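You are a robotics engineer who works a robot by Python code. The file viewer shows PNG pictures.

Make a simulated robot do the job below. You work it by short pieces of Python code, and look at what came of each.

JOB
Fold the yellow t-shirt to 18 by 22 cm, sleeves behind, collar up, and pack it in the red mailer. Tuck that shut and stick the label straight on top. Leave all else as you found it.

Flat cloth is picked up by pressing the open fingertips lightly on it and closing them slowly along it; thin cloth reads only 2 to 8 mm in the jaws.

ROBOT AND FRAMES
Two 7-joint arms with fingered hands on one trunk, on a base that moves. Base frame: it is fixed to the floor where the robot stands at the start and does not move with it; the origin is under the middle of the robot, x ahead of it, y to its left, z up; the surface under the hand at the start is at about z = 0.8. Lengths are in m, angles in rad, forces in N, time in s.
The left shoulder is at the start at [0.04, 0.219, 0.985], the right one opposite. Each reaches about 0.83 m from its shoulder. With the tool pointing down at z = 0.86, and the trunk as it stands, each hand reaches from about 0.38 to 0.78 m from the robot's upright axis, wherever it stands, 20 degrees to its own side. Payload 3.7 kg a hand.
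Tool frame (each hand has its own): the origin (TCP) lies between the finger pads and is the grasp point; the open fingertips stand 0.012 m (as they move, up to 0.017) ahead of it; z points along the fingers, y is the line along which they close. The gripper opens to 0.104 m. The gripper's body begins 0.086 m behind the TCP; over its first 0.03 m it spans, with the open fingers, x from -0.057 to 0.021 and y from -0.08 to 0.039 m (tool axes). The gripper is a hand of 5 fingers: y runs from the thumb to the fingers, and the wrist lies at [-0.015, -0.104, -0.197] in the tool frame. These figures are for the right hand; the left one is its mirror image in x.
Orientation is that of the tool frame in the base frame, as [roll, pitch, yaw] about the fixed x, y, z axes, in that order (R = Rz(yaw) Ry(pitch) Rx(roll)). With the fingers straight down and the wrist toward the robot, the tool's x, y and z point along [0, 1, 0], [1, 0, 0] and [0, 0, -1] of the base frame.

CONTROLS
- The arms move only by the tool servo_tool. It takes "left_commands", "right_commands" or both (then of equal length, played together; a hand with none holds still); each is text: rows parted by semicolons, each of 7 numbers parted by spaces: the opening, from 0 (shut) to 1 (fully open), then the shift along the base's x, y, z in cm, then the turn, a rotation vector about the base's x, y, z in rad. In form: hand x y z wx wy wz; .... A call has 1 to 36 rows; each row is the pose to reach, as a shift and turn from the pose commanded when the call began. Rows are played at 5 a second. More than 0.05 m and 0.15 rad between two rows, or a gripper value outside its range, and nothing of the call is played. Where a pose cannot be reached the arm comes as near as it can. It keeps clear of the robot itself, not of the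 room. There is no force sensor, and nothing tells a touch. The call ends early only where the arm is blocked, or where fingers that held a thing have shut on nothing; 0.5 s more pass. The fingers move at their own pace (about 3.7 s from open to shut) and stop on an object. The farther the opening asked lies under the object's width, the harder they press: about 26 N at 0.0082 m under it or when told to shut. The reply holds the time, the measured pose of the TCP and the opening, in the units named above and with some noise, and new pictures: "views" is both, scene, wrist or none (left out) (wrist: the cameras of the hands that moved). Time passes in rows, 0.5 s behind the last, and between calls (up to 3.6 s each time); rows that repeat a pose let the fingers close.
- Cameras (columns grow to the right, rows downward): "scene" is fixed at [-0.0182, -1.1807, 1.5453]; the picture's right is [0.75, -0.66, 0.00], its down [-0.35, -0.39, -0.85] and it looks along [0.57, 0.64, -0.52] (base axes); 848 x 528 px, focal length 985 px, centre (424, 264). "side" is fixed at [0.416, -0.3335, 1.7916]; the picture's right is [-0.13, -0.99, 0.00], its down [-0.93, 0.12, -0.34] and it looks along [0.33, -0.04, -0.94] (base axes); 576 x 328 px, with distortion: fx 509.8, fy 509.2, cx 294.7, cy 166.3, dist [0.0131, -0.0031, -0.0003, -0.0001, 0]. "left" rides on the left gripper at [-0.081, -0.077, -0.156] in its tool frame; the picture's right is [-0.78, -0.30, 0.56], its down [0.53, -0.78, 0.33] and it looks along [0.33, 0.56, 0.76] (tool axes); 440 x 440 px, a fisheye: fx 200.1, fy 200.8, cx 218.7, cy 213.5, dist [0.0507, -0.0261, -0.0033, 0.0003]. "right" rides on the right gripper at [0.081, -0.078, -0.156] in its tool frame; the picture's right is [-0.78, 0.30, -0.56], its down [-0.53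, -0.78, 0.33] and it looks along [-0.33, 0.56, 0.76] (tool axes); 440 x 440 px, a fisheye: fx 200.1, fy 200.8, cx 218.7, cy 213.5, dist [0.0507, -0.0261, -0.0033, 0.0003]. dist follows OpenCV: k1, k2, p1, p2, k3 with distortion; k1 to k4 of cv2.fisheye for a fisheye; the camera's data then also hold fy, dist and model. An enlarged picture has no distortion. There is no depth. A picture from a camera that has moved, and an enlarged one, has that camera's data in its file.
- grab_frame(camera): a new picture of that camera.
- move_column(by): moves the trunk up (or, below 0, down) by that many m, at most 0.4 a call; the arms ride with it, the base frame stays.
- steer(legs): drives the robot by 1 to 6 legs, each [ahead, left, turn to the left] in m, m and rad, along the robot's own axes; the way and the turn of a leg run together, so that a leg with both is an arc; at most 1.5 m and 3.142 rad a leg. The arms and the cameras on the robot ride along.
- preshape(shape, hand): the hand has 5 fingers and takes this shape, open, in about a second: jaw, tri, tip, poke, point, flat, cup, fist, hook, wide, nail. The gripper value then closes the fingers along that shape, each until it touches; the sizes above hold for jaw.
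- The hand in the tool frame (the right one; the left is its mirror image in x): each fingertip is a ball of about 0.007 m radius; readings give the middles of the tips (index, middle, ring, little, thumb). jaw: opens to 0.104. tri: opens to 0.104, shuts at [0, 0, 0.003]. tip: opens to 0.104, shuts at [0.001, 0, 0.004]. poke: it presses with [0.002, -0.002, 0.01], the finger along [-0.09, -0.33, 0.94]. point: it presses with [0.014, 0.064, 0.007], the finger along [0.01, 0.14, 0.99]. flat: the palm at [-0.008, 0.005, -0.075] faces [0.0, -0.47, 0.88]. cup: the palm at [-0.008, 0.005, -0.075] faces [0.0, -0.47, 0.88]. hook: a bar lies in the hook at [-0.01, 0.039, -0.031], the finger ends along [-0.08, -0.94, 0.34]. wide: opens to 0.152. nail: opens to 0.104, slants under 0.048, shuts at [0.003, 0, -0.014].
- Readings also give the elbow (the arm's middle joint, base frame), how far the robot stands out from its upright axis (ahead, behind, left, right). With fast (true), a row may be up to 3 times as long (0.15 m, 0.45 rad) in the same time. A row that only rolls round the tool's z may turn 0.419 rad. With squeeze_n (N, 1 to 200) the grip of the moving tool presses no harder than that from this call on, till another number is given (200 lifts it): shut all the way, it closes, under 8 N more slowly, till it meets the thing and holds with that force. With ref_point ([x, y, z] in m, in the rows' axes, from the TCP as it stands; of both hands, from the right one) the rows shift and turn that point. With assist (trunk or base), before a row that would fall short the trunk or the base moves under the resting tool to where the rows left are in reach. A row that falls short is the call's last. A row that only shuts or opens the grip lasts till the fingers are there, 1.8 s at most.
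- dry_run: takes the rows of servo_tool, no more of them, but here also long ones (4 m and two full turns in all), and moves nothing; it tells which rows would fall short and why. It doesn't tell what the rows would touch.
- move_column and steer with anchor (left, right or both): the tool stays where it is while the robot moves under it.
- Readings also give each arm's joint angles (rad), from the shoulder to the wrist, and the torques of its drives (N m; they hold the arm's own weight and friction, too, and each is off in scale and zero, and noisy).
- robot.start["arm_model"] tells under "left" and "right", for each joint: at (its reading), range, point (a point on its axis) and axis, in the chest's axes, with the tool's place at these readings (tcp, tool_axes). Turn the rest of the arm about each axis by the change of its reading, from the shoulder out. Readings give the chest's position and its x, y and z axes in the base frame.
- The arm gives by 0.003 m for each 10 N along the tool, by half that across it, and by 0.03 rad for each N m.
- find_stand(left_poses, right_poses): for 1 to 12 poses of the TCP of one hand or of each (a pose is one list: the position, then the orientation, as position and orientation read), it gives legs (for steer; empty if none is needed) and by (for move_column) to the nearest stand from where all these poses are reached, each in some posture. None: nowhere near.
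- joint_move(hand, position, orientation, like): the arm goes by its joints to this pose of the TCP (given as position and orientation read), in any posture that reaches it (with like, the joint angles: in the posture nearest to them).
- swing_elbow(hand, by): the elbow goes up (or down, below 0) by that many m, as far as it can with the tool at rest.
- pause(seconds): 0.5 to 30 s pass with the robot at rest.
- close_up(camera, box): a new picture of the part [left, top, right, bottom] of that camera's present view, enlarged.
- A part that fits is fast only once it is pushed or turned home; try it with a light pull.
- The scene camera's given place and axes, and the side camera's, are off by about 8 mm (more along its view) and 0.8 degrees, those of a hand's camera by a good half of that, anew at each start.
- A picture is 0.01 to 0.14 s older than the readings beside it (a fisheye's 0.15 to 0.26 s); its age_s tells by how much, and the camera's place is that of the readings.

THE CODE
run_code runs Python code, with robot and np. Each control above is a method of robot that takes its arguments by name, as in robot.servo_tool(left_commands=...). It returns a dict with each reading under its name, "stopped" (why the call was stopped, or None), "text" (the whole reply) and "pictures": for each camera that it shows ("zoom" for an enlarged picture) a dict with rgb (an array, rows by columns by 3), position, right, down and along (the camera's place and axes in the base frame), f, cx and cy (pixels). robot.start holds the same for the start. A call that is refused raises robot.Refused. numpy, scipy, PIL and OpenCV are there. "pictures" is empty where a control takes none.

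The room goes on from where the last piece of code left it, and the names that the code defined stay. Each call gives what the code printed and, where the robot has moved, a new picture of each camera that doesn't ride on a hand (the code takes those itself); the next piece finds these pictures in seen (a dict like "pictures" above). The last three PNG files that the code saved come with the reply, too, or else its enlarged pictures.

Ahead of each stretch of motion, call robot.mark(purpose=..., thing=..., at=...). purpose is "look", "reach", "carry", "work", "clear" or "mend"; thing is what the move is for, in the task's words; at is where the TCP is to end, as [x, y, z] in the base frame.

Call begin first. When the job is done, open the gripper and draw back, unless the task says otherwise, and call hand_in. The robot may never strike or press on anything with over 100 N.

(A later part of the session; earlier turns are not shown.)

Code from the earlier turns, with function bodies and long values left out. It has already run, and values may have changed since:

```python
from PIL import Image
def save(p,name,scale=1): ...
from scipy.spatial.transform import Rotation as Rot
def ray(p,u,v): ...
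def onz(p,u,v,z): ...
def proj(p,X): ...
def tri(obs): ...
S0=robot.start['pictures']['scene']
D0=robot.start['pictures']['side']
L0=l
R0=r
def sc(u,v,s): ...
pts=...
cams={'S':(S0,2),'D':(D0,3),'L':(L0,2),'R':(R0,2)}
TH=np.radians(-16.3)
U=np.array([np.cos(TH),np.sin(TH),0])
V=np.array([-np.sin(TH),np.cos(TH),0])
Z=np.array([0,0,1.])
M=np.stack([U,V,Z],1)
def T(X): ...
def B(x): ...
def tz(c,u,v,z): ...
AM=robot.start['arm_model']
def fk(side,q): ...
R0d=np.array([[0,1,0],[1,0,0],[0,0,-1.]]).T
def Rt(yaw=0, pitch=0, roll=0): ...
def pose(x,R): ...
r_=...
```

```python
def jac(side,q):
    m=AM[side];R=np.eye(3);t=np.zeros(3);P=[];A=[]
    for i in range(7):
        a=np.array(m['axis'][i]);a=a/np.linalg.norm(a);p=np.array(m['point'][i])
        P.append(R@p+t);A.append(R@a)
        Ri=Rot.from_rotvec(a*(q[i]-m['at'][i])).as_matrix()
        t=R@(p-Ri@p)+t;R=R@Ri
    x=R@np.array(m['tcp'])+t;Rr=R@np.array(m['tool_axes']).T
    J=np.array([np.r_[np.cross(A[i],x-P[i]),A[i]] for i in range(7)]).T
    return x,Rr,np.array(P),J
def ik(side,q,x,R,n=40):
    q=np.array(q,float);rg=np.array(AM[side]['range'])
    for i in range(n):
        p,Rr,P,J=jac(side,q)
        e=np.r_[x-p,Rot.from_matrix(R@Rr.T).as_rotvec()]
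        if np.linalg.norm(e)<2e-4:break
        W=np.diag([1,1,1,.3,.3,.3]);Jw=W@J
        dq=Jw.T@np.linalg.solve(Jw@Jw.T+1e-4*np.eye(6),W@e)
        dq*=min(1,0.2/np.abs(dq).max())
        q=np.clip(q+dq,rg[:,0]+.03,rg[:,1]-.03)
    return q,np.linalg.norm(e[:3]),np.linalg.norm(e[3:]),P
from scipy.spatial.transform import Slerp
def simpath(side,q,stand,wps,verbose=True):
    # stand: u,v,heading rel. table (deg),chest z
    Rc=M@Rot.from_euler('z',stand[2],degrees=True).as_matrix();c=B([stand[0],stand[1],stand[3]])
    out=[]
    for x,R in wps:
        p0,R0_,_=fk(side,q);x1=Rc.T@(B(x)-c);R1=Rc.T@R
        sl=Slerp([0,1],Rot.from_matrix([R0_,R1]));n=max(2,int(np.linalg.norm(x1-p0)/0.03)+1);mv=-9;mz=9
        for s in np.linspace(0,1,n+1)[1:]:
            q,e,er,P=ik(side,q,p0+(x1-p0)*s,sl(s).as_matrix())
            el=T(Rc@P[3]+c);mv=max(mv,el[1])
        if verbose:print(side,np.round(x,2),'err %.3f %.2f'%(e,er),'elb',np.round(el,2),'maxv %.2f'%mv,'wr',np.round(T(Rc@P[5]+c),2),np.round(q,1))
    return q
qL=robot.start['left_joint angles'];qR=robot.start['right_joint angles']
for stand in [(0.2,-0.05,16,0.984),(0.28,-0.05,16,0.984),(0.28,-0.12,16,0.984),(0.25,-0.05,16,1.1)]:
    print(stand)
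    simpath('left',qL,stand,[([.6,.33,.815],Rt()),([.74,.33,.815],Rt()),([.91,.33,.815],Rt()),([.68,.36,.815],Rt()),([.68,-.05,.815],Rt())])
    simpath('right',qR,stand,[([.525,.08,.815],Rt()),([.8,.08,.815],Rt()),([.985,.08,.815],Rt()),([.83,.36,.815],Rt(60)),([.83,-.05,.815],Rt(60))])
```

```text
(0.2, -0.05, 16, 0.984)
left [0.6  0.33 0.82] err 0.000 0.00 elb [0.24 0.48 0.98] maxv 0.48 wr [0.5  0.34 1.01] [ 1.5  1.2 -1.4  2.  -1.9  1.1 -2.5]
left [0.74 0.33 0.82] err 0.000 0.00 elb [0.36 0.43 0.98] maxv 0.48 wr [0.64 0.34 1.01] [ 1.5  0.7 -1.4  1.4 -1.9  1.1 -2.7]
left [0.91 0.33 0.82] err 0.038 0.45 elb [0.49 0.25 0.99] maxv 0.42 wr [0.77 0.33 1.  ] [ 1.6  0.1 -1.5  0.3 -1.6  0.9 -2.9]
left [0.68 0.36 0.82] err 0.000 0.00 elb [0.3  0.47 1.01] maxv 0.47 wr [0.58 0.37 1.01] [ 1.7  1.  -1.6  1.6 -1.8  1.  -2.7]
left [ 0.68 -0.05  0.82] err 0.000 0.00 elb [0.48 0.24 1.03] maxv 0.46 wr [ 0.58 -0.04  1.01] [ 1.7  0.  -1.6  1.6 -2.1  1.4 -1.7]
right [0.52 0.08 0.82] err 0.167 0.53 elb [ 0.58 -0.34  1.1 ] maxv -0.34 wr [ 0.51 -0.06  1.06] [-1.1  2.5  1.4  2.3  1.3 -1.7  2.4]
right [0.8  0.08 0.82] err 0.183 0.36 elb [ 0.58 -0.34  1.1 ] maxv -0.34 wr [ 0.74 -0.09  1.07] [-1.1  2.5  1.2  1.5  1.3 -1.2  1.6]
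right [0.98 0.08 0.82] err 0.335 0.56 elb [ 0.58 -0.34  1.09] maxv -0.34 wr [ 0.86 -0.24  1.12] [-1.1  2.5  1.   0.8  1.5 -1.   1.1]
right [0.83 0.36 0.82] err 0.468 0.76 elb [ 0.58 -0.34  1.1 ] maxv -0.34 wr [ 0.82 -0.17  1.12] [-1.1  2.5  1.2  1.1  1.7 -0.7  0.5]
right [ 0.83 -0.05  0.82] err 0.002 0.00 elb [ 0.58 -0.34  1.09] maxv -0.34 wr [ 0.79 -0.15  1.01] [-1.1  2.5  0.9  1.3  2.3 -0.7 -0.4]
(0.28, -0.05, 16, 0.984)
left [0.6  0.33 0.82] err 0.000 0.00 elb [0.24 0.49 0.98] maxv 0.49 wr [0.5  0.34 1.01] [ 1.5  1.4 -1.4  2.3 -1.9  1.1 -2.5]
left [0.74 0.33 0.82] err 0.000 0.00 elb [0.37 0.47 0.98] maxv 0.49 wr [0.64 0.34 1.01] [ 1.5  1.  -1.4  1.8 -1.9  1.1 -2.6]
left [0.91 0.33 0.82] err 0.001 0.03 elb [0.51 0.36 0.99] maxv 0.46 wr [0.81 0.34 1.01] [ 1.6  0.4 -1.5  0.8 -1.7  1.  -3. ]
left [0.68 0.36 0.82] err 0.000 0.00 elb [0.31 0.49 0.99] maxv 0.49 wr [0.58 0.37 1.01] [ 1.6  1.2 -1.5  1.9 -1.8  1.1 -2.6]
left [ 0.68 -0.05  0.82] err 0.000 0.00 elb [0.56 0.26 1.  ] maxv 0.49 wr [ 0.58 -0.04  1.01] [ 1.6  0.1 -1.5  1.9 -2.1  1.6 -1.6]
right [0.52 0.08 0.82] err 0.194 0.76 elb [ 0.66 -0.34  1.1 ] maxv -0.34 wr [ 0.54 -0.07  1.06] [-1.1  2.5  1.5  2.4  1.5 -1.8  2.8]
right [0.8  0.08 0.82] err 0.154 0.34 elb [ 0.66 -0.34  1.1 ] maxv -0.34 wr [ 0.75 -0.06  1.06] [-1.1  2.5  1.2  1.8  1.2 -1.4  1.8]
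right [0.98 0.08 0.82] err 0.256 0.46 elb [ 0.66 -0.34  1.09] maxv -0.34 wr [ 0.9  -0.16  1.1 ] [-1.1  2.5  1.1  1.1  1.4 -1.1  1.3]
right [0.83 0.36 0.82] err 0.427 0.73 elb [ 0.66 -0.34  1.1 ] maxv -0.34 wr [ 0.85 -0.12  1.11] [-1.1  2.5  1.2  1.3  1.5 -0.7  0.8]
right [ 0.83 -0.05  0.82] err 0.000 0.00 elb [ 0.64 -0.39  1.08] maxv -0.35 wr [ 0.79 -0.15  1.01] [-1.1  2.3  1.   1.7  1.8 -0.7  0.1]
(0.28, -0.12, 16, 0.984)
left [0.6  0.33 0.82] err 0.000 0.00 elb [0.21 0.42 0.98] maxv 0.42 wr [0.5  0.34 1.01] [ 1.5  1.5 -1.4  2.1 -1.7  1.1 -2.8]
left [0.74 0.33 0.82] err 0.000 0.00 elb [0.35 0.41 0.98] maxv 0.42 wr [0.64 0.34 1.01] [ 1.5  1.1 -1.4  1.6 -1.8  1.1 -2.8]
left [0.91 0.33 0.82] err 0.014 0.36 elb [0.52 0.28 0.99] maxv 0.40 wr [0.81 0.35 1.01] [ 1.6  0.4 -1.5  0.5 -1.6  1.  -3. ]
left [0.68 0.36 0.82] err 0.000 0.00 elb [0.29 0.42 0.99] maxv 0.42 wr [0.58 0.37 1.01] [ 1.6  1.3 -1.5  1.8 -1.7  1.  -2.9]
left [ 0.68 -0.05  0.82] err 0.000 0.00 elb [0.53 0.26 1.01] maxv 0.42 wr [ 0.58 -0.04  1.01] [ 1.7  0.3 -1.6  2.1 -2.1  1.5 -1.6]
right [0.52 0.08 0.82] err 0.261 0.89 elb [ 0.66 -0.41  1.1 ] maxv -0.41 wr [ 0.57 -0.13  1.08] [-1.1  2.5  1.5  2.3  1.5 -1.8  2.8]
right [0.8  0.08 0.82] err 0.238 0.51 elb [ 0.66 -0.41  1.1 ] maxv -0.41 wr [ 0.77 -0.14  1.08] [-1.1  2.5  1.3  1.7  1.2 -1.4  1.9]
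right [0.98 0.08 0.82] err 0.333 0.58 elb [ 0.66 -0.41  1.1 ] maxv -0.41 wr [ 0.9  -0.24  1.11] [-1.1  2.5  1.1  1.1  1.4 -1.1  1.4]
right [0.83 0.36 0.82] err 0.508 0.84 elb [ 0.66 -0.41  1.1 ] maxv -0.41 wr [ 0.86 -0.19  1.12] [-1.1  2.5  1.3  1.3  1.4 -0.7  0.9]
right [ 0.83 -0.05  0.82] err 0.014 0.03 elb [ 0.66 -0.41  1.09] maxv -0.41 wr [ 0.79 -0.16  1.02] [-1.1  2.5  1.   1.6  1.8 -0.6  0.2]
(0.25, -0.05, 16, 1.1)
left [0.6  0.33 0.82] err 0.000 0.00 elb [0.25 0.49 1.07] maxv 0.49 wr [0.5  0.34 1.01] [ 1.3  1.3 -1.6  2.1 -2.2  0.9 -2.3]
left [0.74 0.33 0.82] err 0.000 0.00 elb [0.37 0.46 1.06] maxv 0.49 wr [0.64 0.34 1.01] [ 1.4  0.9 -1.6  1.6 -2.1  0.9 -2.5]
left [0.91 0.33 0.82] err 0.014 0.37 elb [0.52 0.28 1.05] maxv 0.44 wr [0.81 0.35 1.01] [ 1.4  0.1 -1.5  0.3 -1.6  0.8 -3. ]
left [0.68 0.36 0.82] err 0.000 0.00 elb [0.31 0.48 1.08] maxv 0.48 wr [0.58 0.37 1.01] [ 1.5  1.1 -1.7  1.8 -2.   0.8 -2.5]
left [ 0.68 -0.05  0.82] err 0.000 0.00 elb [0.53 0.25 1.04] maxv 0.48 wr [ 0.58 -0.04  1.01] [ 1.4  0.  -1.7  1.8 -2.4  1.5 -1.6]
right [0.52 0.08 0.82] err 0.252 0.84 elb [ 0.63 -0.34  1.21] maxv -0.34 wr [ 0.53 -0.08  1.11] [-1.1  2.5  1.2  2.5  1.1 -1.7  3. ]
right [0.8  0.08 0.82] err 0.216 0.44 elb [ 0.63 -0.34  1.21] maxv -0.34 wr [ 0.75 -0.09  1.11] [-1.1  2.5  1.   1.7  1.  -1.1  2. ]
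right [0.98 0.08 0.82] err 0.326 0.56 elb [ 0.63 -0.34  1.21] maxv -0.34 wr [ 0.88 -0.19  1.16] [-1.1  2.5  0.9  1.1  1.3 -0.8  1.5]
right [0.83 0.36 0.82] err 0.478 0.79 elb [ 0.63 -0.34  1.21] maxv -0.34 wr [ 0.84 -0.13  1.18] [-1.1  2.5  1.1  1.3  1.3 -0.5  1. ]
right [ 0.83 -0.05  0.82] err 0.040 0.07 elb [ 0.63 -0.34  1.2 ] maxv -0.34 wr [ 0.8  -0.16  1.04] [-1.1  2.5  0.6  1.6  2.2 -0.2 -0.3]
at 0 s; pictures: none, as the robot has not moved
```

```python
rng=np.random.default_rng(0)
def manifold(side,stand,x,R,n=60):
    Rc=M@Rot.from_euler('z',stand[2],degrees=True).as_matrix();c=B([stand[0],stand[1],stand[3]])
    x1=Rc.T@(B(x)-c);R1=Rc.T@R;rg=np.array(AM[side]['range']);out=[]
    for i in range(n):
        q0=rng.uniform(rg[:,0],rg[:,1]);q0[0]=rng.uniform(-.5,2.3);q0[1]=rng.uniform(0,1.5);q0[3]=1.5
        q,e,er,P=ik(side,q0,x1,R1,40)
        if e<1e-3 and er<0.01: out.append((q,T(Rc@P[3]+c)))
    out.sort(key=lambda a:a[1][2])
    return out
def show(side,stand,x,R,n=40):
    o=manifold(side,stand,x,R,n);print(side,stand,x,len(o))
    for q,el in o[::max(1,len(o)//8)]:print('   ',np.round(el,2),np.round(q,1))
st=(0.2,0.0,0,1.1)
show('left',st,[.6,.33,.815],Rt())
show('right',st,[.525,.08,.815],Rt())
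st=(0.3,0.0,0,1.05)
show('left',st,[.91,.33,.815],Rt())
show('right',st,[.985,.08,.815],Rt())
```

```text
left (0.2, 0.0, 0, 1.1) [0.6, 0.33, 0.815] 30
    [0.31 0.27 0.79] [ 0.2  0.1  0.4  2.3 -2.8  1.9  2.9]
    [0.3  0.29 0.8 ] [ 0.1  0.2  0.4  2.3 -2.8  1.8  3. ]
    [0.34 0.22 0.8 ] [ 0.3 -0.   0.5  2.3  0.2 -1.9 -0.4]
    [0.37 0.17 0.81] [ 0.4 -0.2  0.6  2.3  0.  -1.9 -0.7]
    [0.27 0.38 0.83] [ 0.   0.5  0.2  2.3 -2.6  1.7 -3. ]
    [0.27 0.4  0.84] [ 0.   0.6  0.2  2.3  0.6 -1.6  0.2]
    [0.26 0.51 0.97] [-0.   1.1 -0.1  2.3  0.8 -1.2  0.7]
    [0.28 0.54 1.08] [ 1.   1.5 -1.3  2.3  0.8 -1.   1. ]
    [0.29 0.54 1.09] [ 1.6  1.5 -1.9  2.3  0.8 -0.9  1.1]
    [0.3  0.53 1.12] [ 2.1  1.4 -2.5  2.3 -2.4  0.9 -2. ]
right (0.2, 0.0, 0, 1.1) [0.525, 0.08, 0.815] 10
    [ 0.29 -0.1   0.81] [ 0.1 -0.3 -0.9  2.1 -0.6 -1.9  0.6]
    [ 0.28 -0.1   0.81] [ 0.1 -0.3 -0.9  2.1  2.5  1.9 -2.6]
    [ 0.27 -0.09  0.81] [ 0.1 -0.4 -0.9  2.1 -0.7 -1.9  0.5]
    [ 0.53 -0.2   0.98] [ 1.2  0.  -1.6  2.1  0.6 -2.   1.9]
    [ 0.55 -0.19  1.06] [ 1.4 -0.  -1.8  2.1 -2.3  1.8 -1. ]
    [ 0.55 -0.18  1.11] [ 1.6 -0.1 -1.9  2.1 -2.2  1.6 -0.9]
    [ 0.55 -0.17  1.12] [ 1.7 -0.1 -1.9  2.1 -2.2  1.6 -0.9]
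    [ 0.54 -0.14  1.18] [ 1.9 -0.2 -2.1  2.1 -2.1  1.4 -0.8]
    [ 0.53 -0.13  1.2 ] [ 1.9 -0.2 -2.1  2.1 -2.1  1.3 -0.7]
    [ 0.49 -0.09  1.25] [ 2.2 -0.4 -2.2  2.1  1.2 -1.   2.6]
left (0.3, 0.0, 0, 1.05) [0.91, 0.33, 0.815] 21
    [0.56 0.33 0.85] [ 0.8  0.3 -0.   1.4  0.3 -1.6 -0. ]
    [0.6  0.18 0.88] [ 0.9 -0.2  0.7  1.4 -0.3 -1.6 -0.6]
    [0.55 0.4  0.89] [ 0.8  0.6 -0.4  1.4  0.7 -1.4  0.2]
    [0.54 0.41 0.9 ] [ 0.9  0.7 -0.5  1.4 -2.4  1.4 -2.8]
    [0.54 0.43 0.93] [ 0.9  0.8 -0.7  1.4  0.8 -1.3  0.4]
    [0.54 0.45 0.96] [ 1.1  0.9 -0.9  1.4  1.  -1.2  0.5]
    [0.54 0.46 0.98] [ 1.2  0.9 -1.1  1.4 -2.1  1.1 -2.6]
    [0.54 0.47 1.02] [ 1.4  0.9 -1.4  1.4 -2.   1.  -2.5]
    [0.55 0.46 1.09] [ 1.8  0.9 -2.1  1.4  1.3 -0.7  0.7]
    [0.56 0.44 1.14] [-1.1  2.4  0.7  1.4  1.5 -0.6  0.8]
    [0.56 0.42 1.15] [-1.1  2.4  0.6  1.4  1.6 -0.5  0.8]
right (0.3, 0.0, 0, 1.05) [0.985, 0.08, 0.815] 0
at 0 s; pictures: none, as the robot has not moved
```

```python
print('baseboard floor',tz('S',400,1022,0),tz('S',495,995,0),tz('L',555,850,0),tz('L',548,650,0),tz('R',10,420,0),tz('R',150,315,0))
# wall corner: vertical line seen from S and L and R
def hray(c,u,v):
    o,d=ray(cams[c][0],*sc(u,v,cams[c][1]));return T(o)[:2],T(d)[:2]
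def inter(a,b):
    s=np.linalg.solve(np.stack([a[1],-b[1]],1),b[0]-a[0]);return a[0]+s[0]*a[1]
print('corner',inter(hray('S',1008,100),hray('L',240,135)),inter(hray('S',1005,190),hray('L',320,198)))
for z in(0,.2,.4,.6): print(z,'bin',tz('R',430,632,z),tz('R',270,850,z),'board',tz('R',370,620,z),tz('R',210,820,z),'foot',tz('R',300,602,z),tz('R',205,750,z))
st=(0.17,-0.10,16,1.065)
show('left',st,[.6,.33,.86],Rt(),60)
show('right',st,[.525,.08,.86],Rt(15),60)
show('right',st,[.8,.08,.82],Rt(15),30)
show('left',st,[.74,.33,.82],Rt(),30)
```

```text
baseboard floor [0.5285 0.4308 0.    ] [0.6313 0.426  0.    ] [-0.3145  0.4286  0.    ] [0.34   0.4153 0.    ] [0.1891 0.4121 0.    ] [0.7138 0.4127 0.    ]
corner [1.2303 0.4419] [1.226  0.4328]
0 bin [ 0.6738 -0.8795  0.    ] [-0.2022 -0.8879  0.    ] board [ 0.5812 -0.6902  0.    ] [-0.2035 -0.6904  0.    ] foot [ 0.4878 -0.4963  0.    ] [-0.0086 -0.5556  0.    ]
0.2 bin [ 0.6154 -0.7635  0.2   ] [-0.103  -0.7704  0.2   ] board [ 0.5394 -0.6083  0.2   ] [-0.1041 -0.6085  0.2   ] foot [ 0.4629 -0.4493  0.2   ] [ 0.0558 -0.4979  0.2   ]
0.4 bin [ 0.5569 -0.6475  0.4   ] [-0.0038 -0.6529  0.4   ] board [ 0.4977 -0.5264  0.4   ] [-0.0046 -0.5265  0.4   ] foot [ 0.4379 -0.4023  0.4   ] [ 0.1201 -0.4402  0.4   ]
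0.6 bin [ 0.4985 -0.5316  0.6   ] [ 0.0955 -0.5354  0.6   ] board [ 0.4559 -0.4445  0.6   ] [ 0.0948 -0.4446  0.6   ] foot [ 0.4129 -0.3553  0.6   ] [ 0.1845 -0.3825  0.6   ]
left (0.17, -0.1, 16, 1.065) [0.6, 0.33, 0.86] 31
    [0.33 0.25 0.84] [ 0.7  0.2  0.2  1.8  0.4 -1.9 -0.3]
    [0.27 0.35 0.87] [ 0.7  0.6 -0.2  1.8  0.8 -1.7  0. ]
    [0.41 0.12 0.89] [ 0.9 -0.3  0.7  1.8  2.8  1.9  2.2]
    [0.25 0.38 0.9 ] [ 0.7  0.8 -0.3  1.8  0.9 -1.5  0.2]
    [0.23 0.4  0.94] [ 0.8  0.9 -0.6  1.8 -2.1  1.4 -2.9]
    [0.23 0.41 0.95] [ 0.9  0.9 -0.6  1.8  1.  -1.3  0.3]
    [0.22 0.42 0.99] [ 1.   1.  -0.9  1.8 -2.   1.2 -2.8]
    [0.22 0.43 1.1 ] [ 1.9  1.1 -2.   1.8 -1.8  0.8 -2.6]
    [0.22 0.43 1.12] [ 2.   1.1 -2.1  1.8  1.4 -0.8  0.5]
    [0.23 0.42 1.15] [-1.   2.1  0.8  1.8  1.5 -0.6  0.6]
    [0.41 0.14 1.25] [ 2.3 -0.2  2.5  1.8 -1.4 -0.8 -1.9]
right (0.17, -0.1, 16, 1.065) [0.525, 0.08, 0.86] 7
    [ 0.56 -0.21  0.98] [ 1.3  0.1 -1.4  2.   0.7 -2.   1.6]
    [ 0.57 -0.22  1.04] [ 1.5  0.1 -1.5  2.   0.9 -1.8  1.8]
    [ 0.57 -0.21  1.09] [ 1.6  0.1 -1.7  2.   1.  -1.7  1.9]
    [ 0.57 -0.21  1.11] [ 1.7  0.1 -1.7  2.   1.  -1.6  1.9]
    [ 0.55 -0.2   1.18] [ 2.   0.  -1.9  2.   1.2 -1.4  2.1]
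    [ 0.4  -0.13  1.3 ] [ 2.5 -0.4 -2.3  2.  -1.6  0.6 -0.9]
    [ 0.4  -0.13  1.3 ] [ 2.5 -0.4 -2.3  2.  -1.6  0.6 -0.9]
right (0.17, -0.1, 16, 1.065) [0.8, 0.08, 0.82] 9
    [ 0.49 -0.13  0.91] [ 1.  -0.3 -0.2  1.  -0.2 -1.4  0.4]
    [ 0.49 -0.13  0.91] [ 1.  -0.3 -0.3  1.  -0.2 -1.4  0.4]
    [ 0.54 -0.19  0.94] [ 1.1 -0.  -0.8  1.   0.3 -1.4  0.7]
    [ 0.56 -0.21  0.97] [ 1.2  0.  -1.1  1.   0.5 -1.3  0.9]
    [ 0.56 -0.22  0.98] [ 1.3  0.1 -1.2  1.   0.6 -1.3  0.9]
    [ 0.57 -0.22  1.01] [ 1.4  0.1 -1.4  1.   0.8 -1.2  1. ]
    [ 0.57 -0.23  1.03] [ 1.4  0.1 -1.5  1.   0.9 -1.2  1. ]
    [ 0.58 -0.22  1.05] [ 1.5  0.1 -1.6  1.   1.  -1.1  1.1]
    [ 0.58 -0.22  1.06] [ 1.6  0.1 -1.8  1.   1.1 -1.1  1.1]
left (0.17, -0.1, 16, 1.065) [0.74, 0.33, 0.82] 15
    [0.38 0.27 0.9 ] [ 0.9  0.3 -0.2  1.1  0.5 -1.4 -0.2]
    [0.37 0.29 0.91] [ 1.   0.4 -0.3  1.1  0.6 -1.4 -0.1]
    [0.35 0.34 0.95] [ 1.1  0.5 -0.7  1.1  0.9 -1.2  0. ]
    [0.35 0.35 0.97] [ 1.2  0.6 -0.9  1.1  1.  -1.1  0.1]
    [0.34 0.36 0.98] [ 1.2  0.6 -1.   1.1  1.1 -1.1  0.1]
    [0.34 0.36 0.99] [ 1.3  0.6 -1.1  1.1  1.2 -1.   0.1]
    [0.46 0.11 0.99] [ 1.3 -0.4  1.2  1.1  2.4  1.3  2.1]
    [0.34 0.37 1.01] [ 1.3  0.7 -1.3  1.1  1.2 -1.   0.2]
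    [0.34 0.37 1.05] [ 1.5  0.7 -1.6  1.1 -1.7  0.8 -2.9]
    [0.35 0.37 1.05] [ 1.5  0.7 -1.7  1.1  1.5 -0.8  0.2]
    [0.35 0.37 1.07] [ 1.6  0.7 -1.9  1.1  1.6 -0.7  0.2]
    [0.35 0.37 1.08] [ 1.7  0.7 -1.9  1.1  1.6 -0.7  0.2]
    [0.46 0.12 1.1 ] [ 1.7 -0.3  2.   1.1  1.9  1.   1.9]
    [0.46 0.13 1.11] [ 1.7 -0.3  2.1  1.1  1.9  0.9  1.9]
    [0.45 0.16 1.15] [ 1.9 -0.2  2.5  1.1 -1.6 -0.7 -1.3]
at 0 s; pictures: none, as the robot has not moved
```

```python
ST={}
def upd(r):
    global LAST
    LAST=r
    for k,v in r.items():
        if k not in('text','pictures'): ST[k]=v
    return r
upd(robot.start)
def Rof(side): return Rot.from_euler('xyz',ST[side+'_orientation']).as_matrix()
def rep(r=None,tips=False):
    if r is not None:
        upd(r)
        if r['stopped']: print('STOPPED',r['stopped'])
    x,y,h=ST['robot x, y, heading'];print('t',ST['time_s'],'base',T([x,y,0])[:2],'hd %.1f'%np.degrees(h-TH),'chest z',ST['chest position'][2],'out',ST['stands out'])
    for s in('left','right'):
        print(' ',s,T(ST[s+'_position']),'op',ST[s+'_opening'],'elb',np.round(T(ST[s+'_elbow']),3),'q',np.round(ST[s+'_joint angles'],2))
        if tips: print('     tips',ST[s+'_fingertips'],'tq',ST[s+'_joint torques'])
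def goto(u,v,hd,**kw):
    x,y,h=ST['robot x, y, heading'];t=B([u,v,0]);dh=np.radians(hd)+TH-h
    d=t[:2]-np.array([x,y]);c,s=np.cos(h+dh/2),np.sin(h+dh/2)
    k=1 if abs(dh)<1e-4 else (dh/2)/np.sin(dh/2)
    leg=[float(k*(c*d[0]+s*d[1])),float(k*(-s*d[0]+c*d[1])),float(dh)]
    print('leg',leg);return robot.steer(legs=[leg],**kw)
robot.mark(purpose='reach',thing='yellow t-shirt, near side',at=list(map(float,B([.6,.33,.815]))))
rep(robot.move_column(by=0.06))
r=goto(0.15,-0.14,16.3);rep(r);print(r['text'])
L1=robot.grab_frame(camera='left')['pictures']['left'];R1=robot.grab_frame(camera='right')['pictures']['right']
save(L1,'l.png',2);save(R1,'r.png',2);ST1=dict(ST)
```

```text
t 1.3 base [0.0004 0.0007] hd 16.4 chest z 1.0434 out [0.61, 0.41, 0.33, 0.57]
  left [0.5201 0.129  1.0007] op 0.1036 elb [0.254 0.352 1.128] q [ 1.83  0.22 -1.41  1.5  -1.96  1.6  -1.9 ]
  right [ 0.4463 -0.2916  1.0134] op 0.1036 elb [ 0.104 -0.487  1.177] q [ 0.65  2.09 -0.33  2.13  1.9  -1.06  0.38]
leg [0.10398890950063906, -0.1771247711858555, -0.001]
t 3.5 base [ 0.1474 -0.1419] hd 16.2 chest z 1.0435 out [0.61, 0.41, 0.33, 0.57]
  left [ 0.6673 -0.0124  1.002 ] op 0.1036 elb [0.401 0.211 1.129] q [ 1.83  0.22 -1.41  1.5  -1.95  1.6  -1.9 ]
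  right [ 0.593  -0.4334  1.0143] op 0.1036 elb [ 0.251 -0.63   1.177] q [ 0.65  2.09 -0.32  2.13  1.9  -1.06  0.38]
time_s: 3.5
left_position: [0.637, -0.1992, 1.002]
left_orientation: [3.137, 0.002, 1.566]
left_opening: 0.1036
left_shape: jaw
left_fingertips: [[-0.0067, 0.0584, 0.0026], [0.0104, 0.0594, 0.0038], [0.0282, 0.0593, -0.0001], [0.0428, 0.0571, -0.02], [0.0002, -0.0598, 0.0028]]
left_joint angles: [1.833, 0.216, -1.412, 1.497, -1.953, 1.604, -1.899]
left_joint torques: [15.58, 3.47, 9.2, 0.02, -0.74, -0.26, -0.11]
left_elbow: [0.444, 0.0901, 1.129]
right_position: [0.4475, -0.5824, 1.0143]
right_orientation: [-3.131, -0.003, 1.574]
right_opening: 0.1036
right_shape: jaw
right_fingertips: [[0.0058, 0.0572, 0.0027], [-0.0111, 0.0591, 0.0038], [-0.0285, 0.0587, 0.0002], [-0.0425, 0.0574, -0.0186], [0.0002, -0.0589, 0.002]]
right_joint angles: [0.651, 2.093, -0.323, 2.129, 1.904, -1.063, 0.379]
right_joint torques: [2.36, 11.83, 4.15, -2.36, -0.32, 0.95, -0.01]
right_elbow: [0.0641, -0.6751, 1.177]
trunk travel left (down, up): [-0.281, 0.19]
robot x, y, heading: [0.1016, -0.1776, -0.001]
stands out: [0.61, 0.41, 0.33, 0.57]
chest position: [0.1021, -0.1795, 1.0435]
chest axes: [[1.0, 0.0, -0.0008], [0.0, 1.0, 0.002], [0.0008, -0.002, 1.0]]
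at 4 s; pictures: scene, side, l.png, r.png
```

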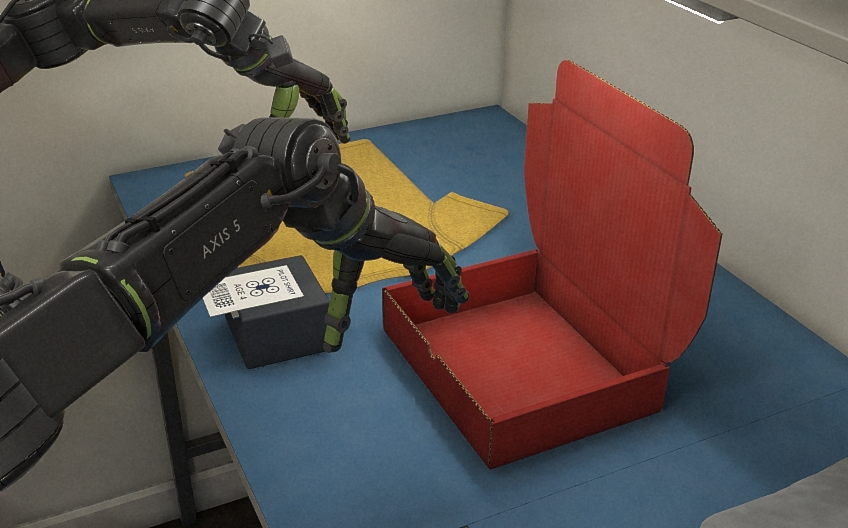

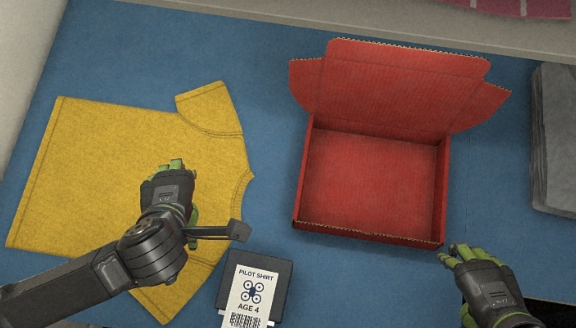

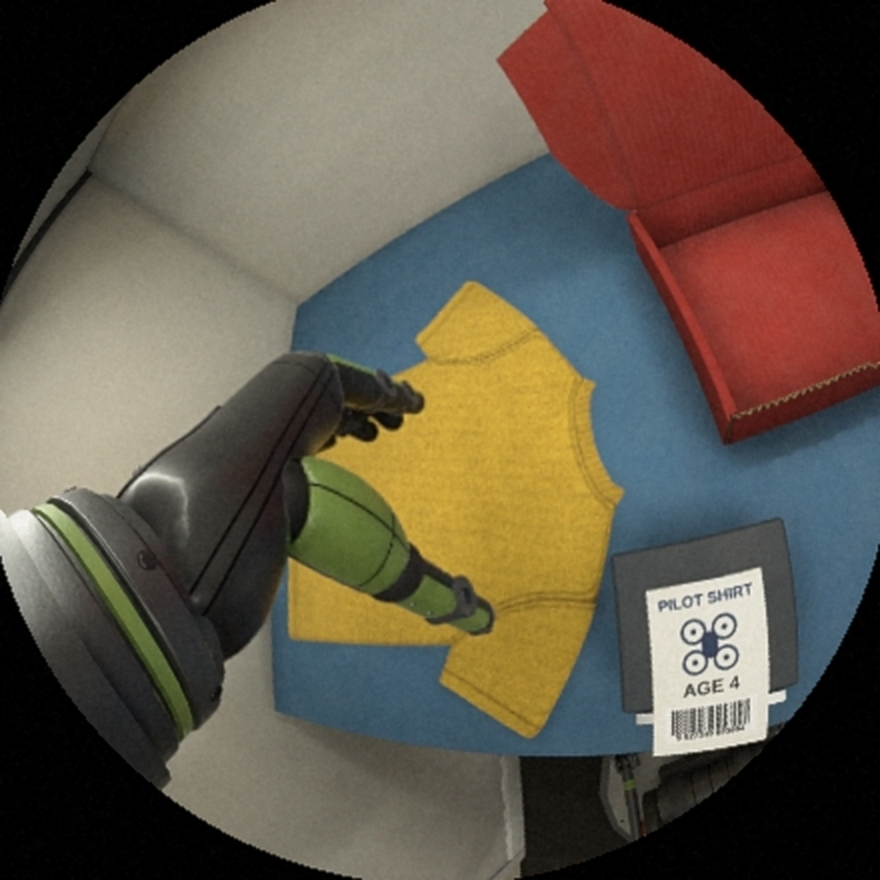

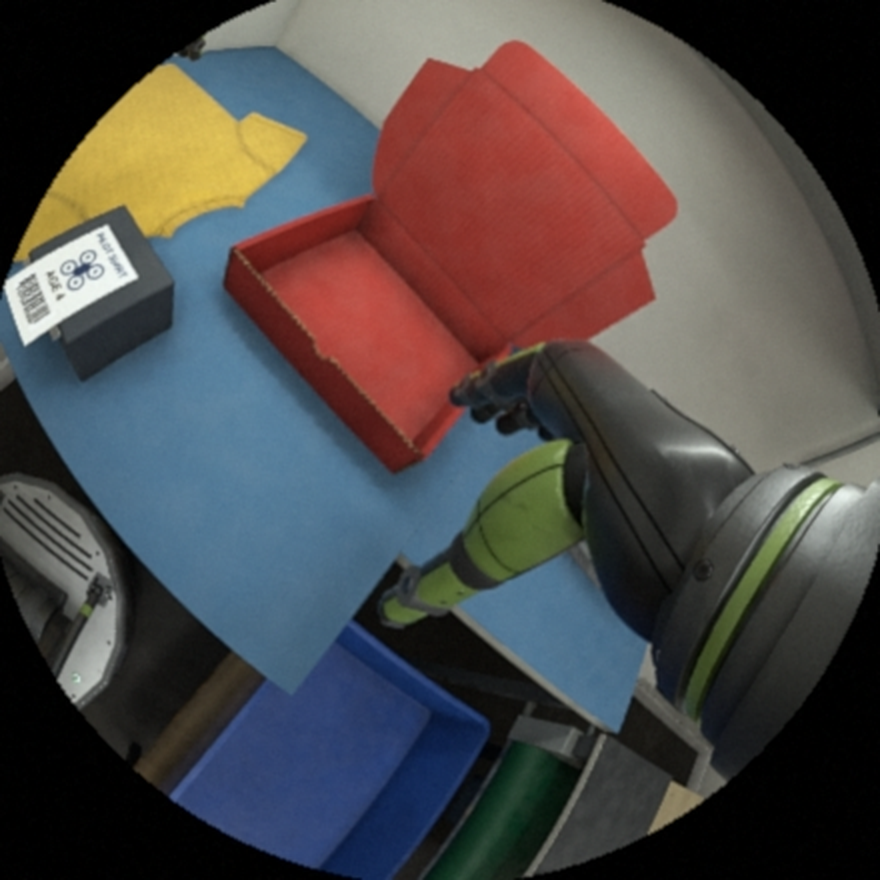

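```python
from scipy.optimize import least_squares
pts['cufF2']['R']=(429,153);pts['cufF1']['R']=(378,121);pts['hemF']['R']=(278,56)
for k,uv in dict(cufF2=(472,281),cufF1=(416,340),colF=(596,384),colN=(624,492),cufN2=(537,738),cufN1=(440,680),pitN=(449,646),hemN=(290,638),boxFLtop=(729,417),boxFLbot=(727,443),boxBLtop=(632,212),earL=(498,60),labFL=(646,589),labFR=(761,568),labNL=(653,755),blkFL=(614,553),blkFR=(782,518),tabcorner=(298,302)).items(): pts[k]['L1']=uv
for k,uv in dict(cufF2=(307,134),cufF1=(251,112),hemF=(172,64),colF=(244,206),colN=(171,236),labFL=(107,224),labFR=(138,275),labNR=(24,346),blkFL=(123,206),blkFR=(173,283),boxFLtop=(232,249),boxFLbot=(224,287),boxFRtop=(420,457),boxFRbot=(395,472),boxBLtop=(371,196),lidL=(481,68),lidR=(645,241),earL=(430,59),earR=(655,297),tabcorner=(277,46)).items(): pts[k]['R1']=uv
pts['tabNL']=dict(S=(221,351),L=(297,615),L1=(275,709))
pts['tabNR']=dict(R=(510,657),R1=(292,694))
cams['L1']=(L1,2);cams['R1']=(R1,2)
grp=lambda c:{'S':0,'D':1,'L':2,'R':3}[c[0]]
def adj(p,d):
    A=np.stack([p['right'],p['down'],p['along']],1)
    u_,s_,vt=np.linalg.svd(A);A=u_@vt
    A2=A@Rot.from_rotvec(d[3:]).as_matrix()
    q=dict(p);q['position']=p['position']+A@d[:3];q['right'],q['down'],q['along']=A2.T;return q
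flat={'hemN':.002,'hemF':.002,'pitF':.002,'cufF1':.002,'cufF2':.002,'colF':.002,'colN':.002,'pitN':.002,'cufN1':.002,'cufN2':.002,'boxFLbot':0,'boxFRbot':0,'tabcorner':0,'tabNL':0,'tabNR':0}
extra=[]  # (cam group letter, picture, pixel, known base point, sigma px)
def BA():
    global CAL,PT,Z0
    names=list(pts);X0=[tri([(cams[c][0],*sc(*uv,cams[c][1])) for c,uv in pts[k].items()])[0] for k in names]
    def res(x):
        d=x[:24].reshape(4,6);z0=x[24];X=x[25:].reshape(-1,3);r=[]
        cc={c:adj(cams[c][0],d[grp(c)]) for c in cams}
        for k,Xk in zip(names,X):
            for c,uv in pts[k].items(): r+=list((proj(cc[c],Xk)-sc(*uv,cams[c][1]))/0.7)
            if k in flat:r.append((Xk[2]-z0-flat[k])/0.001)
        for g,p,uv,Xk,sg in extra: r+=list((proj(adj(p,d[grp(g)]),Xk)-uv)/sg)
        for i in range(4):
            s=1 if i<2 else .6
            r+=list(d[i,:3]/(0.006*s))+list(d[i,3:]/(0.009*s))
        return np.array(r)
    o=least_squares(res,np.r_[np.zeros(24),.8,np.ravel(X0)],loss='soft_l1')
    CAL=o.x[:24].reshape(4,6);Z0=o.x[24];PT={k:T(X) for k,X in zip(names,o.x[25:].reshape(-1,3))}
    cov=np.linalg.inv(o.jac.T@o.jac);print('rms',np.sqrt(np.mean(o.fun**2)),'z0',Z0,'+-',np.sqrt(cov[24,24]));print(CAL)
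BA()
for k,v in PT.items():print(k,v)
```

```text
rms 0.7585625018577674 z0 0.8028264480460351 +- 0.0031030996330867057
[[-0.0057 -0.0003  0.0139 -0.0013 -0.0009 -0.0099]
 [-0.0013  0.0023 -0.0041 -0.0018  0.0044 -0.0161]
 [ 0.0026 -0.0012  0.0026 -0.0127 -0.0022  0.003 ]
 [ 0.003   0.0003 -0.0019  0.01    0.0007  0.0014]]
hemN [0.5803 0.3704 0.8046]
hemF [0.9088 0.3749 0.8047]
pitF [0.9127 0.1125 0.805 ]
cufF1 [0.9532 0.1283 0.8056]
cufF2 [1.0059 0.0356 0.8047]
colF [ 0.8023 -0.0754  0.8043]
colN [ 0.6942 -0.0761  0.8036]
pitN [0.5802 0.1103 0.805 ]
cufN1 [0.5442 0.1254 0.8049]
cufN2 [0.4884 0.0334 0.8044]
boxFLtop [ 0.7084 -0.1712  0.866 ]
boxFLbot [ 0.7085 -0.1724  0.8036]
boxFRtop [ 0.7119 -0.4501  0.8655]
boxFRbot [ 0.7116 -0.4522  0.8034]
boxBLtop [ 0.9291 -0.1715  0.8674]
boxBRtop [ 0.9344 -0.4489  0.8679]
lidL [ 0.9286 -0.1843  1.0871]
lidR [ 0.935  -0.4358  1.0846]
earL [ 0.9296 -0.1263  1.0585]
earR [ 0.9353 -0.4905  1.0591]
labFL [ 0.6108 -0.0861  0.8771]
labFR [ 0.6068 -0.1617  0.8773]
labNL [ 0.4975 -0.0808  0.8756]
labNR [ 0.493  -0.1563  0.8762]
blkFL [ 0.6379 -0.0678  0.8734]
blkFR [ 0.632  -0.1833  0.8741]
tabcorner [1.2012 0.425  0.8028]
tabNL [0.4671 0.4191 0.8028]
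tabNR [ 0.4751 -0.5111  0.8029]
at 4 s; pictures: none, as the robot has not moved
```

```python
from PIL import ImageDraw
def C(p,g): return adj(p,CAL[grp(g)])
def tipsB(side,st=None):
    st=st or ST
    R=Rot.from_euler('xyz',st[side+'_orientation']).as_matrix()
    return np.array(st[side+'_position'])+np.array(st[side+'_fingertips'])@R.T
G={'scene':'S','side':'D','left':'L','right':'R'}
def zoomat(cam,x,half,pic=None):
    # x in table frame
    base=pic or (robot.start['pictures'][cam] if cam in('scene','side') else robot.grab_frame(camera=cam)['pictures'][cam])
    c=proj(C(base,G[cam]),B(x));H,W=base['rgb'].shape[:2];hh=half*H/W
    cx=min(max(c[0],half),W-half);cy=min(max(c[1],hh),H-hh)
    z=robot.close_up(camera=cam,box=[int(cx-half),int(cy-hh),int(cx+half),int(cy+hh)])['pictures']['zoom']
    # carry the calibration over to the enlarged view
    A0=np.stack([base['right'],base['down'],base['along']],1);cb=C(base,G[cam]);A1=np.stack([cb['right'],cb['down'],cb['along']],1)
    dR=A1@np.linalg.inv(A0);q=dict(z);q['position']=z['position']+cb['position']-base['position']
    for k in('right','down','along'):q[k]=dR@z[k]
    q['raw']=z
    return q
def draw(p,marks=(),lines=(),scale=1,r=0.007):
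    im=Image.fromarray(p['rgb']);im=im.resize((int(im.width*scale),int(im.height*scale)),Image.LANCZOS);d=ImageDraw.Draw(im)
    f=lambda X:tuple((proj(p,X)+.5)*scale-.5)
    for X in marks:
        u,v=f(X);rr=max(2,p['f']*scale*r/np.linalg.norm(X-p['position']));d.ellipse([u-rr,v-rr,u+rr,v+rr],outline=(255,0,255))
    for ln in lines:
        P=[]
        for a,b in zip(ln[:-1],ln[1:]):P+=[f(B(np.array(a)*(1-s)+np.array(b)*s)) for s in np.linspace(0,1,8)]
        d.line(P,fill=(0,255,255))
    return im
def stack(ims,name,cols=2):
    w=max(i.width for i in ims);h=max(i.height for i in ims);rows=(len(ims)+cols-1)//cols
    o=Image.new('RGB',(w*cols,h*rows))
    for k,i in enumerate(ims):o.paste(i,(k%cols*w,k//cols*h))
    o.save(name)
zs=[zoomat('scene',T(ST['right_position']),90),zoomat('scene',T(ST['left_position']),90),zoomat('side',T(ST['right_position'])+[.04,0,0],55),zoomat('side',T(ST['left_position'])+[.03,0,0],55)]
allt=list(tipsB('left'))+list(tipsB('right'))
stack([draw(z,allt,scale=848/z['rgb'].shape[1]) for z in zs],'a.png')
st0=robot.start;t0=list(tipsB('left',st0))+list(tipsB('right',st0))
draw(C(S0,'S'),t0,scale=4).crop((400,400,1200,1500)).save('b.png')
```

```text
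at 4 s; pictures: a.png, b.png
```

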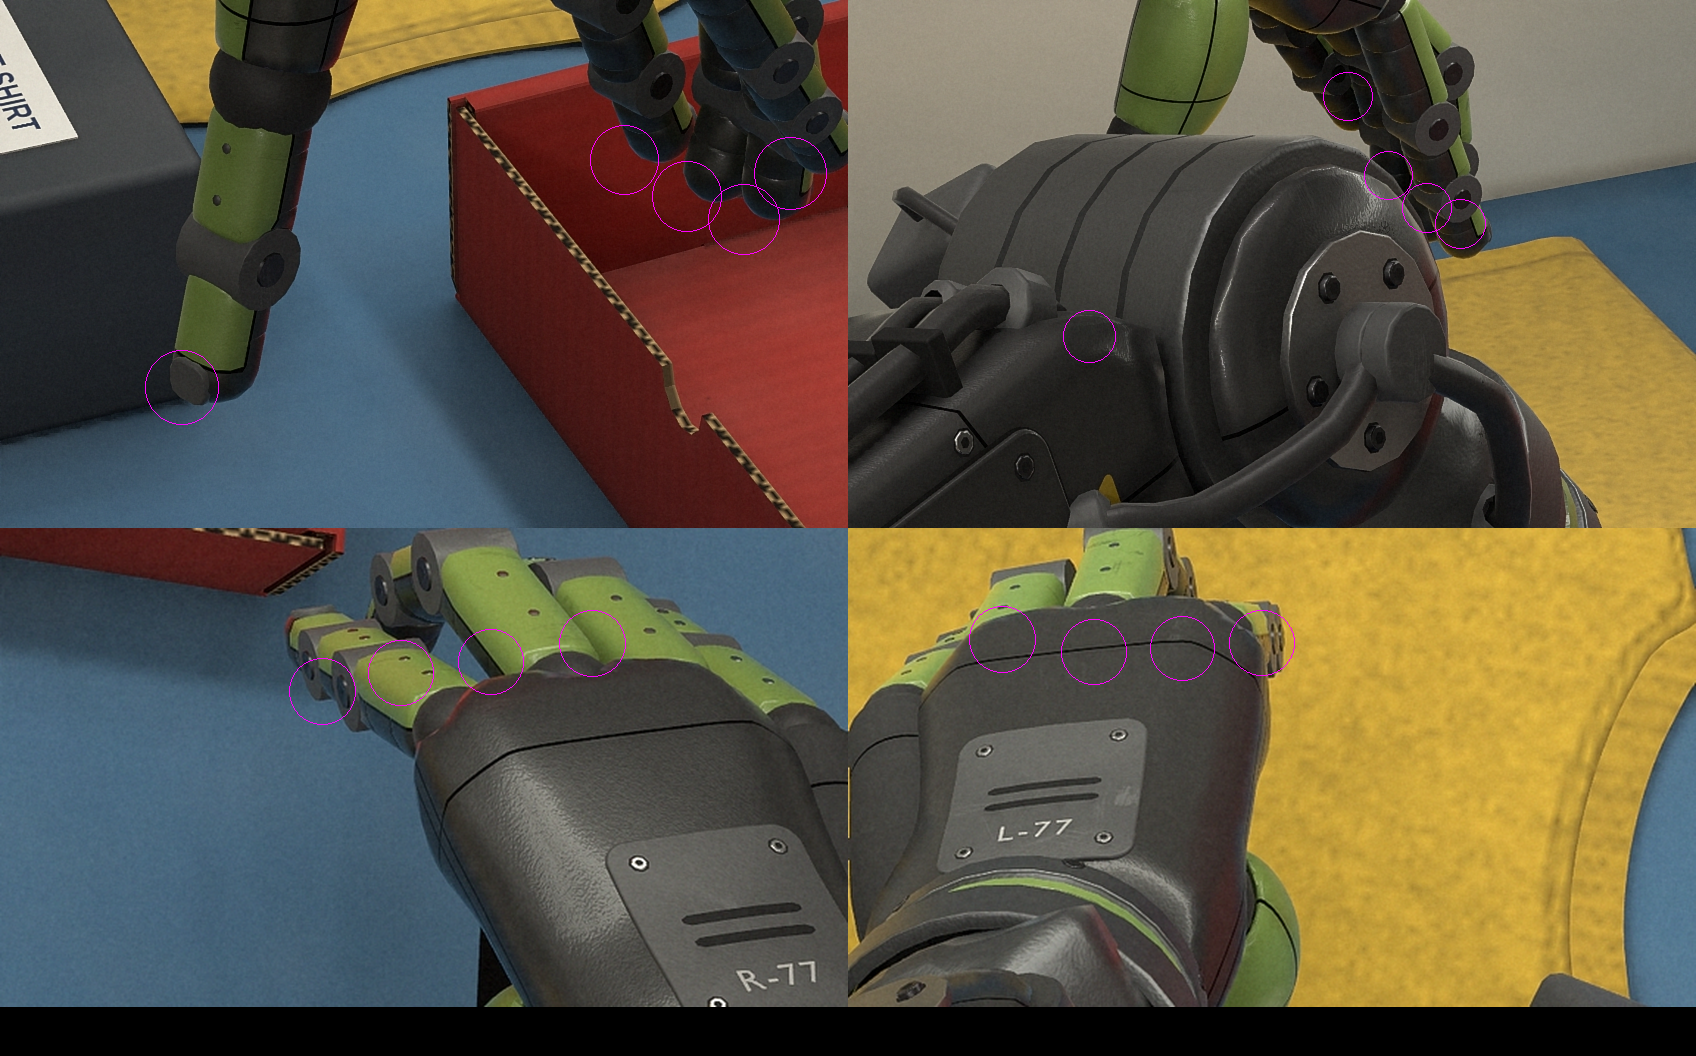

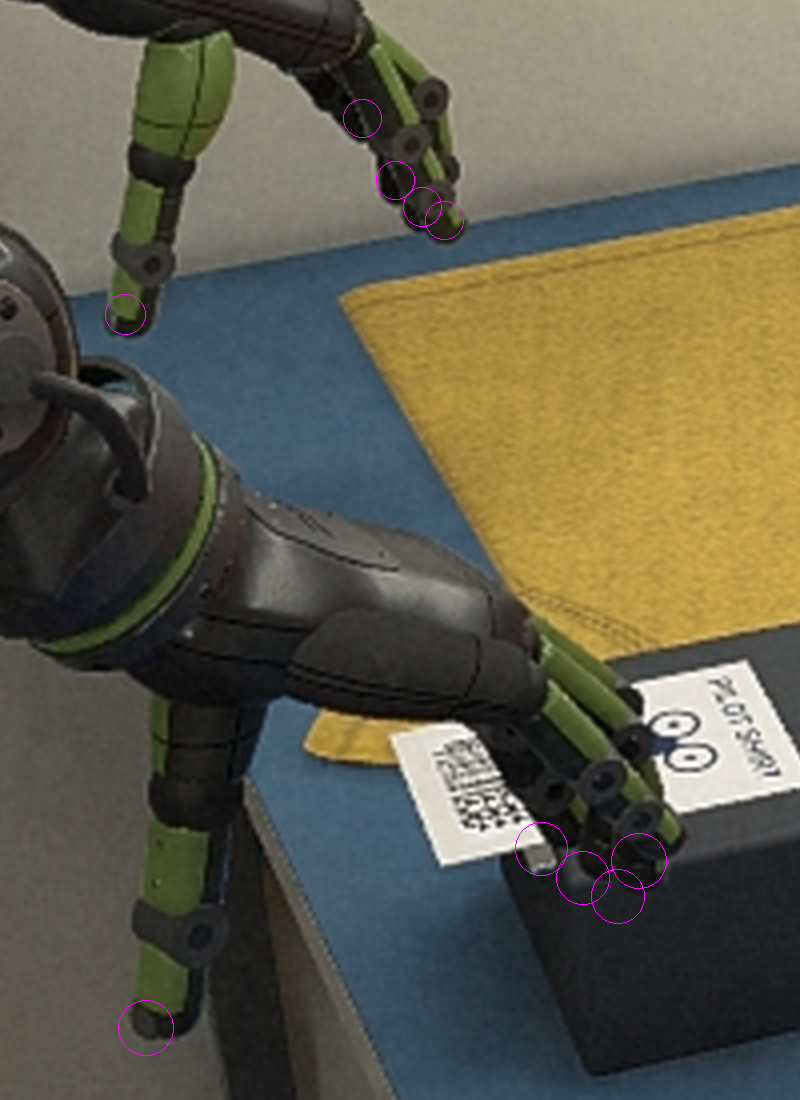

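```python
def chest():
    return np.array(ST['chest position']),np.array(ST['chest axes']).T
def stand():
    x,y,h=ST['robot x, y, heading'];t=T([x,y,0]);return (t[0],t[1],np.degrees(h-TH),ST['chest position'][2])
def armpts(side,q,st=None):
    st=st or stand();Rc=M@Rot.from_euler('z',st[2],degrees=True).as_matrix();c=B([st[0],st[1],st[3]])
    p,R,P=fk(side,q);sx=1 if side=='right' else -1
    f=lambda x:T(Rc@x+c)
    return dict(tcp=f(p),elb=f(P[3]),wr=f(P[5]),cam=f(p+R@[sx*.09,-.08,-.16]),lit=f(p+R@[-sx*.057,.06,-.02]),th=f(p+R@[0,-.065,0]))
def solve(side,x,R,like,st=None):
    st=st or stand();Rc=M@Rot.from_euler('z',st[2],degrees=True).as_matrix();c=B([st[0],st[1],st[3]])
    q,e,er,P=ik(side,like,Rc.T@(B(x)-c),Rc.T@R,100);return q,e,er
def jsim(side,q1,q0=None):
    q0=np.array(ST[side+'_joint angles'] if q0 is None else q0)
    for s in np.linspace(0,1,7):
        a=armpts(side,q0+(q1-q0)*s);print('  ',' '.join(k+str(np.round(v,2)) for k,v in a.items()))
qLn,e,er=solve('left',[.59,.315,.88],Rt(),[0.75,0.7,-0.3,1.7,0.9,-1.55,0.0]);print(qLn,e,er);jsim('left',qLn)
qRn,e,er=solve('right',[.51,.055,.89],Rt(20),[1.5,0.1,-1.5,2.0,0.9,-1.8,1.8]);print(qRn,e,er);jsim('right',qRn)
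def rowsfor(side,path,cur=None):
    # path: list of (opening, table xyz, R base)
    p0,R0_=cur or CMD[side]
    return '; '.join('%.4f %.3f %.3f %.3f %.5f %.5f %.5f'%(o,*((B(x)-p0)*100),*Rot.from_matrix(R@R0_.T).as_rotvec()) for o,x,R in path)
CMD={s:(np.array(ST[s+'_position']),Rof(s)) for s in('left','right')}
print(robot.dry_run(right_commands=rowsfor('right',[(.5,[.56,-.2,.98],Rt(18)),(.5,[.51,.055,.93],Rt(20)),(.5,[.51,.055,.82],Rt(20)),(.5,[.8,.055,.82],Rt(20))]))['text'])
```

```text
[ 0.8473  0.7135 -0.2782  1.6656  0.9067 -1.6302  0.0572] 1.8557863319988518e-05 3.848806756133723e-05
   tcp[ 0.67 -0.01  1.  ] elb[0.4  0.21 1.13] wr[ 0.56 -0.02  1.2 ] cam[ 0.61 -0.12  1.16] lit[0.71 0.06 1.02] th[ 0.6  -0.03  1.  ]
   tcp[ 0.64 -0.14  1.06] elb[0.4  0.24 1.08] wr[0.57 0.03 1.19] cam[ 0.62 -0.06  1.24] lit[ 0.67 -0.09  1.01] th[ 0.58 -0.15  1.09]
   tcp[ 0.64 -0.12  1.23] elb[0.38 0.26 1.03] wr[0.57 0.08 1.18] cam[0.66 0.08 1.25] lit[ 0.65 -0.15  1.15] th[ 0.6  -0.09  1.27]
   tcp[0.71 0.07 1.3 ] elb[0.36 0.28 0.99] wr[0.56 0.15 1.15] cam[0.67 0.19 1.15] lit[ 0.69 -0.01  1.29] th[0.67 0.12 1.32]
   tcp[0.75 0.26 1.2 ] elb[0.33 0.3  0.95] wr[0.55 0.21 1.13] cam[0.63 0.22 1.05] lit[0.75 0.21 1.26] th[0.71 0.31 1.18]
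   tcp[0.71 0.34 1.01] elb[0.3  0.32 0.92] wr[0.52 0.27 1.1 ] cam[0.57 0.21 1.02] lit[0.75 0.36 1.08] th[0.66 0.36 0.98]
   tcp[0.59 0.31 0.88] elb[0.25 0.33 0.9 ] wr[0.49 0.33 1.08] cam[0.51 0.22 1.04] lit[0.65 0.37 0.9 ] th[0.52 0.31 0.88]
[ 1.5817  0.0698 -1.4376  1.9033  0.9769 -1.7883  1.6587] 2.6823832201678595e-05 4.820213882022165e-05
   tcp[ 0.59 -0.43  1.02] elb[ 0.25 -0.63  1.18] wr[ 0.5  -0.47  1.22] cam[ 0.49 -0.37  1.18] lit[ 0.66 -0.47  1.04] th[ 0.53 -0.45  1.02]
   tcp[ 0.61 -0.4   0.96] elb[ 0.31 -0.65  1.09] wr[ 0.54 -0.47  1.15] cam[ 0.54 -0.36  1.14] lit[ 0.68 -0.44  0.96] th[ 0.55 -0.41  0.96]
   tcp[ 0.62 -0.32  0.91] elb[ 0.39 -0.62  1.02] wr[ 0.58 -0.42  1.11] cam[ 0.58 -0.3   1.1 ] lit[ 0.7  -0.36  0.89] th[ 0.56 -0.33  0.92]
   tcp[ 0.62 -0.22  0.88] elb[ 0.47 -0.56  0.99] wr[ 0.6  -0.32  1.08] cam[ 0.6  -0.2   1.08] lit[ 0.69 -0.26  0.86] th[ 0.56 -0.24  0.9 ]
   tcp[ 0.6  -0.11  0.88] elb[ 0.53 -0.47  0.98] wr[ 0.58 -0.2   1.08] cam[ 0.57 -0.08  1.07] lit[ 0.67 -0.15  0.86] th[ 0.54 -0.13  0.9 ]
   tcp[ 0.56 -0.02  0.88] elb[ 0.56 -0.36  1.01] wr[ 0.52 -0.08  1.09] cam[0.5  0.03 1.07] lit[ 0.64 -0.06  0.88] th[ 0.5  -0.04  0.89]
   tcp[0.51 0.05 0.89] elb[ 0.55 -0.25  1.05] wr[0.42 0.01 1.09] cam[0.4  0.11 1.05] lit[0.59 0.02 0.91] th[0.45 0.03 0.89]
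right hand would fall short: row 4 (row 4: the arm would meet the other arm; short by 0.145 m and 0.0 rad; the last pose is in reach with the trunk moved by 0.1 m; with assist the robot looks for a place from which the rows are in reach)
right fingertips at the last pose, as now bent (base frame): [[0.84, -0.161, 0.818], [0.842, -0.178, 0.817], [0.843, -0.195, 0.821], [0.842, -0.21, 0.84], [0.724, -0.174, 0.819]]
at 4 s; pictures: scene, side
```

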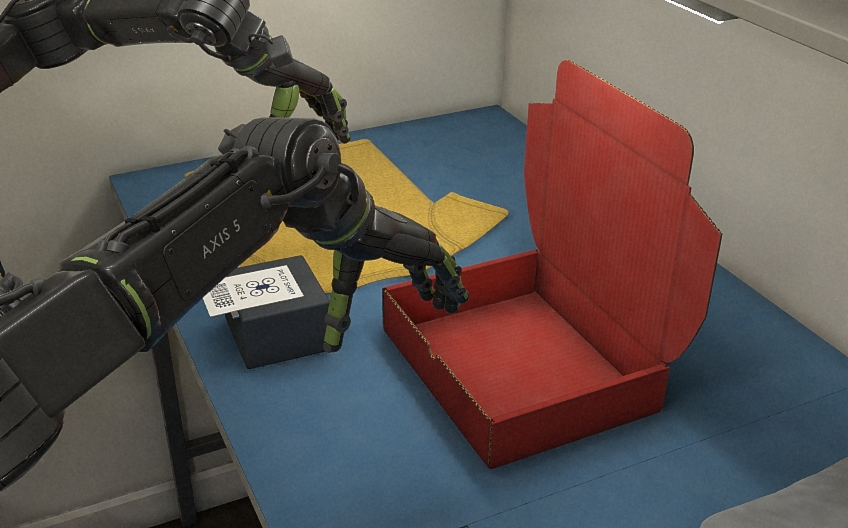

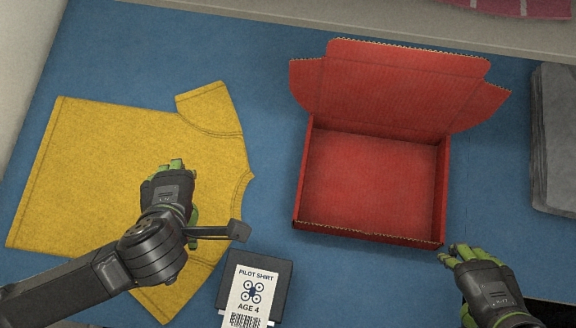

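```python
tg=[.60,.24,.93]
qLn,e,er=solve('left',tg,Rt(),[0.95,0.55,-0.5,1.7,0.95,-1.63,0.3]);print(qLn,e,er,armpts('left',qLn))
P_=pose(tg,Rt())
robot.mark(purpose='reach',thing='yellow t-shirt, near hem corner',at=list(map(float,B([.585,.32,.815]))))
try:
    r=robot.joint_move(hand='left',position=P_[:3],orientation=P_[3:],like=list(map(float,qLn)));rep(r)
    CMD['left']=(B(tg),Rt())
except robot.Refused as ex: print('refused',ex)
```

```text
[ 1.0379  0.6636 -0.4659  1.765   0.9312 -1.732   0.3014] 7.00157722953061e-05 0.00016324490018354568 {'tcp': array([0.5999, 0.24  , 0.93  ]), 'elb': array([0.2909, 0.3259, 0.9291]), 'wr': array([0.4954, 0.2548, 1.1272]), 'cam': array([0.5199, 0.15  , 1.0899]), 'lit': array([0.6599, 0.297 , 0.95  ]), 'th': array([0.5349, 0.24  , 0.93  ])}
STOPPED stopped (left hand): the arm was blocked; the commanded pose is now the measured one
t 7.2 base [ 0.1473 -0.142 ] hd 16.2 chest z 1.0447 out [0.64, 0.41, 0.55, 0.57]
  left [0.6512 0.238  1.1176] op 0.1036 elb [0.216 0.381 0.998] q [ 1.26  1.03 -1.17  2.1  -0.26 -0.74 -0.64]
  right [ 0.5924 -0.4335  1.0145] op 0.1036 elb [ 0.251 -0.63   1.177] q [ 0.65  2.09 -0.33  2.13  1.9  -1.06  0.38]
at 7 s; pictures: scene, side
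```

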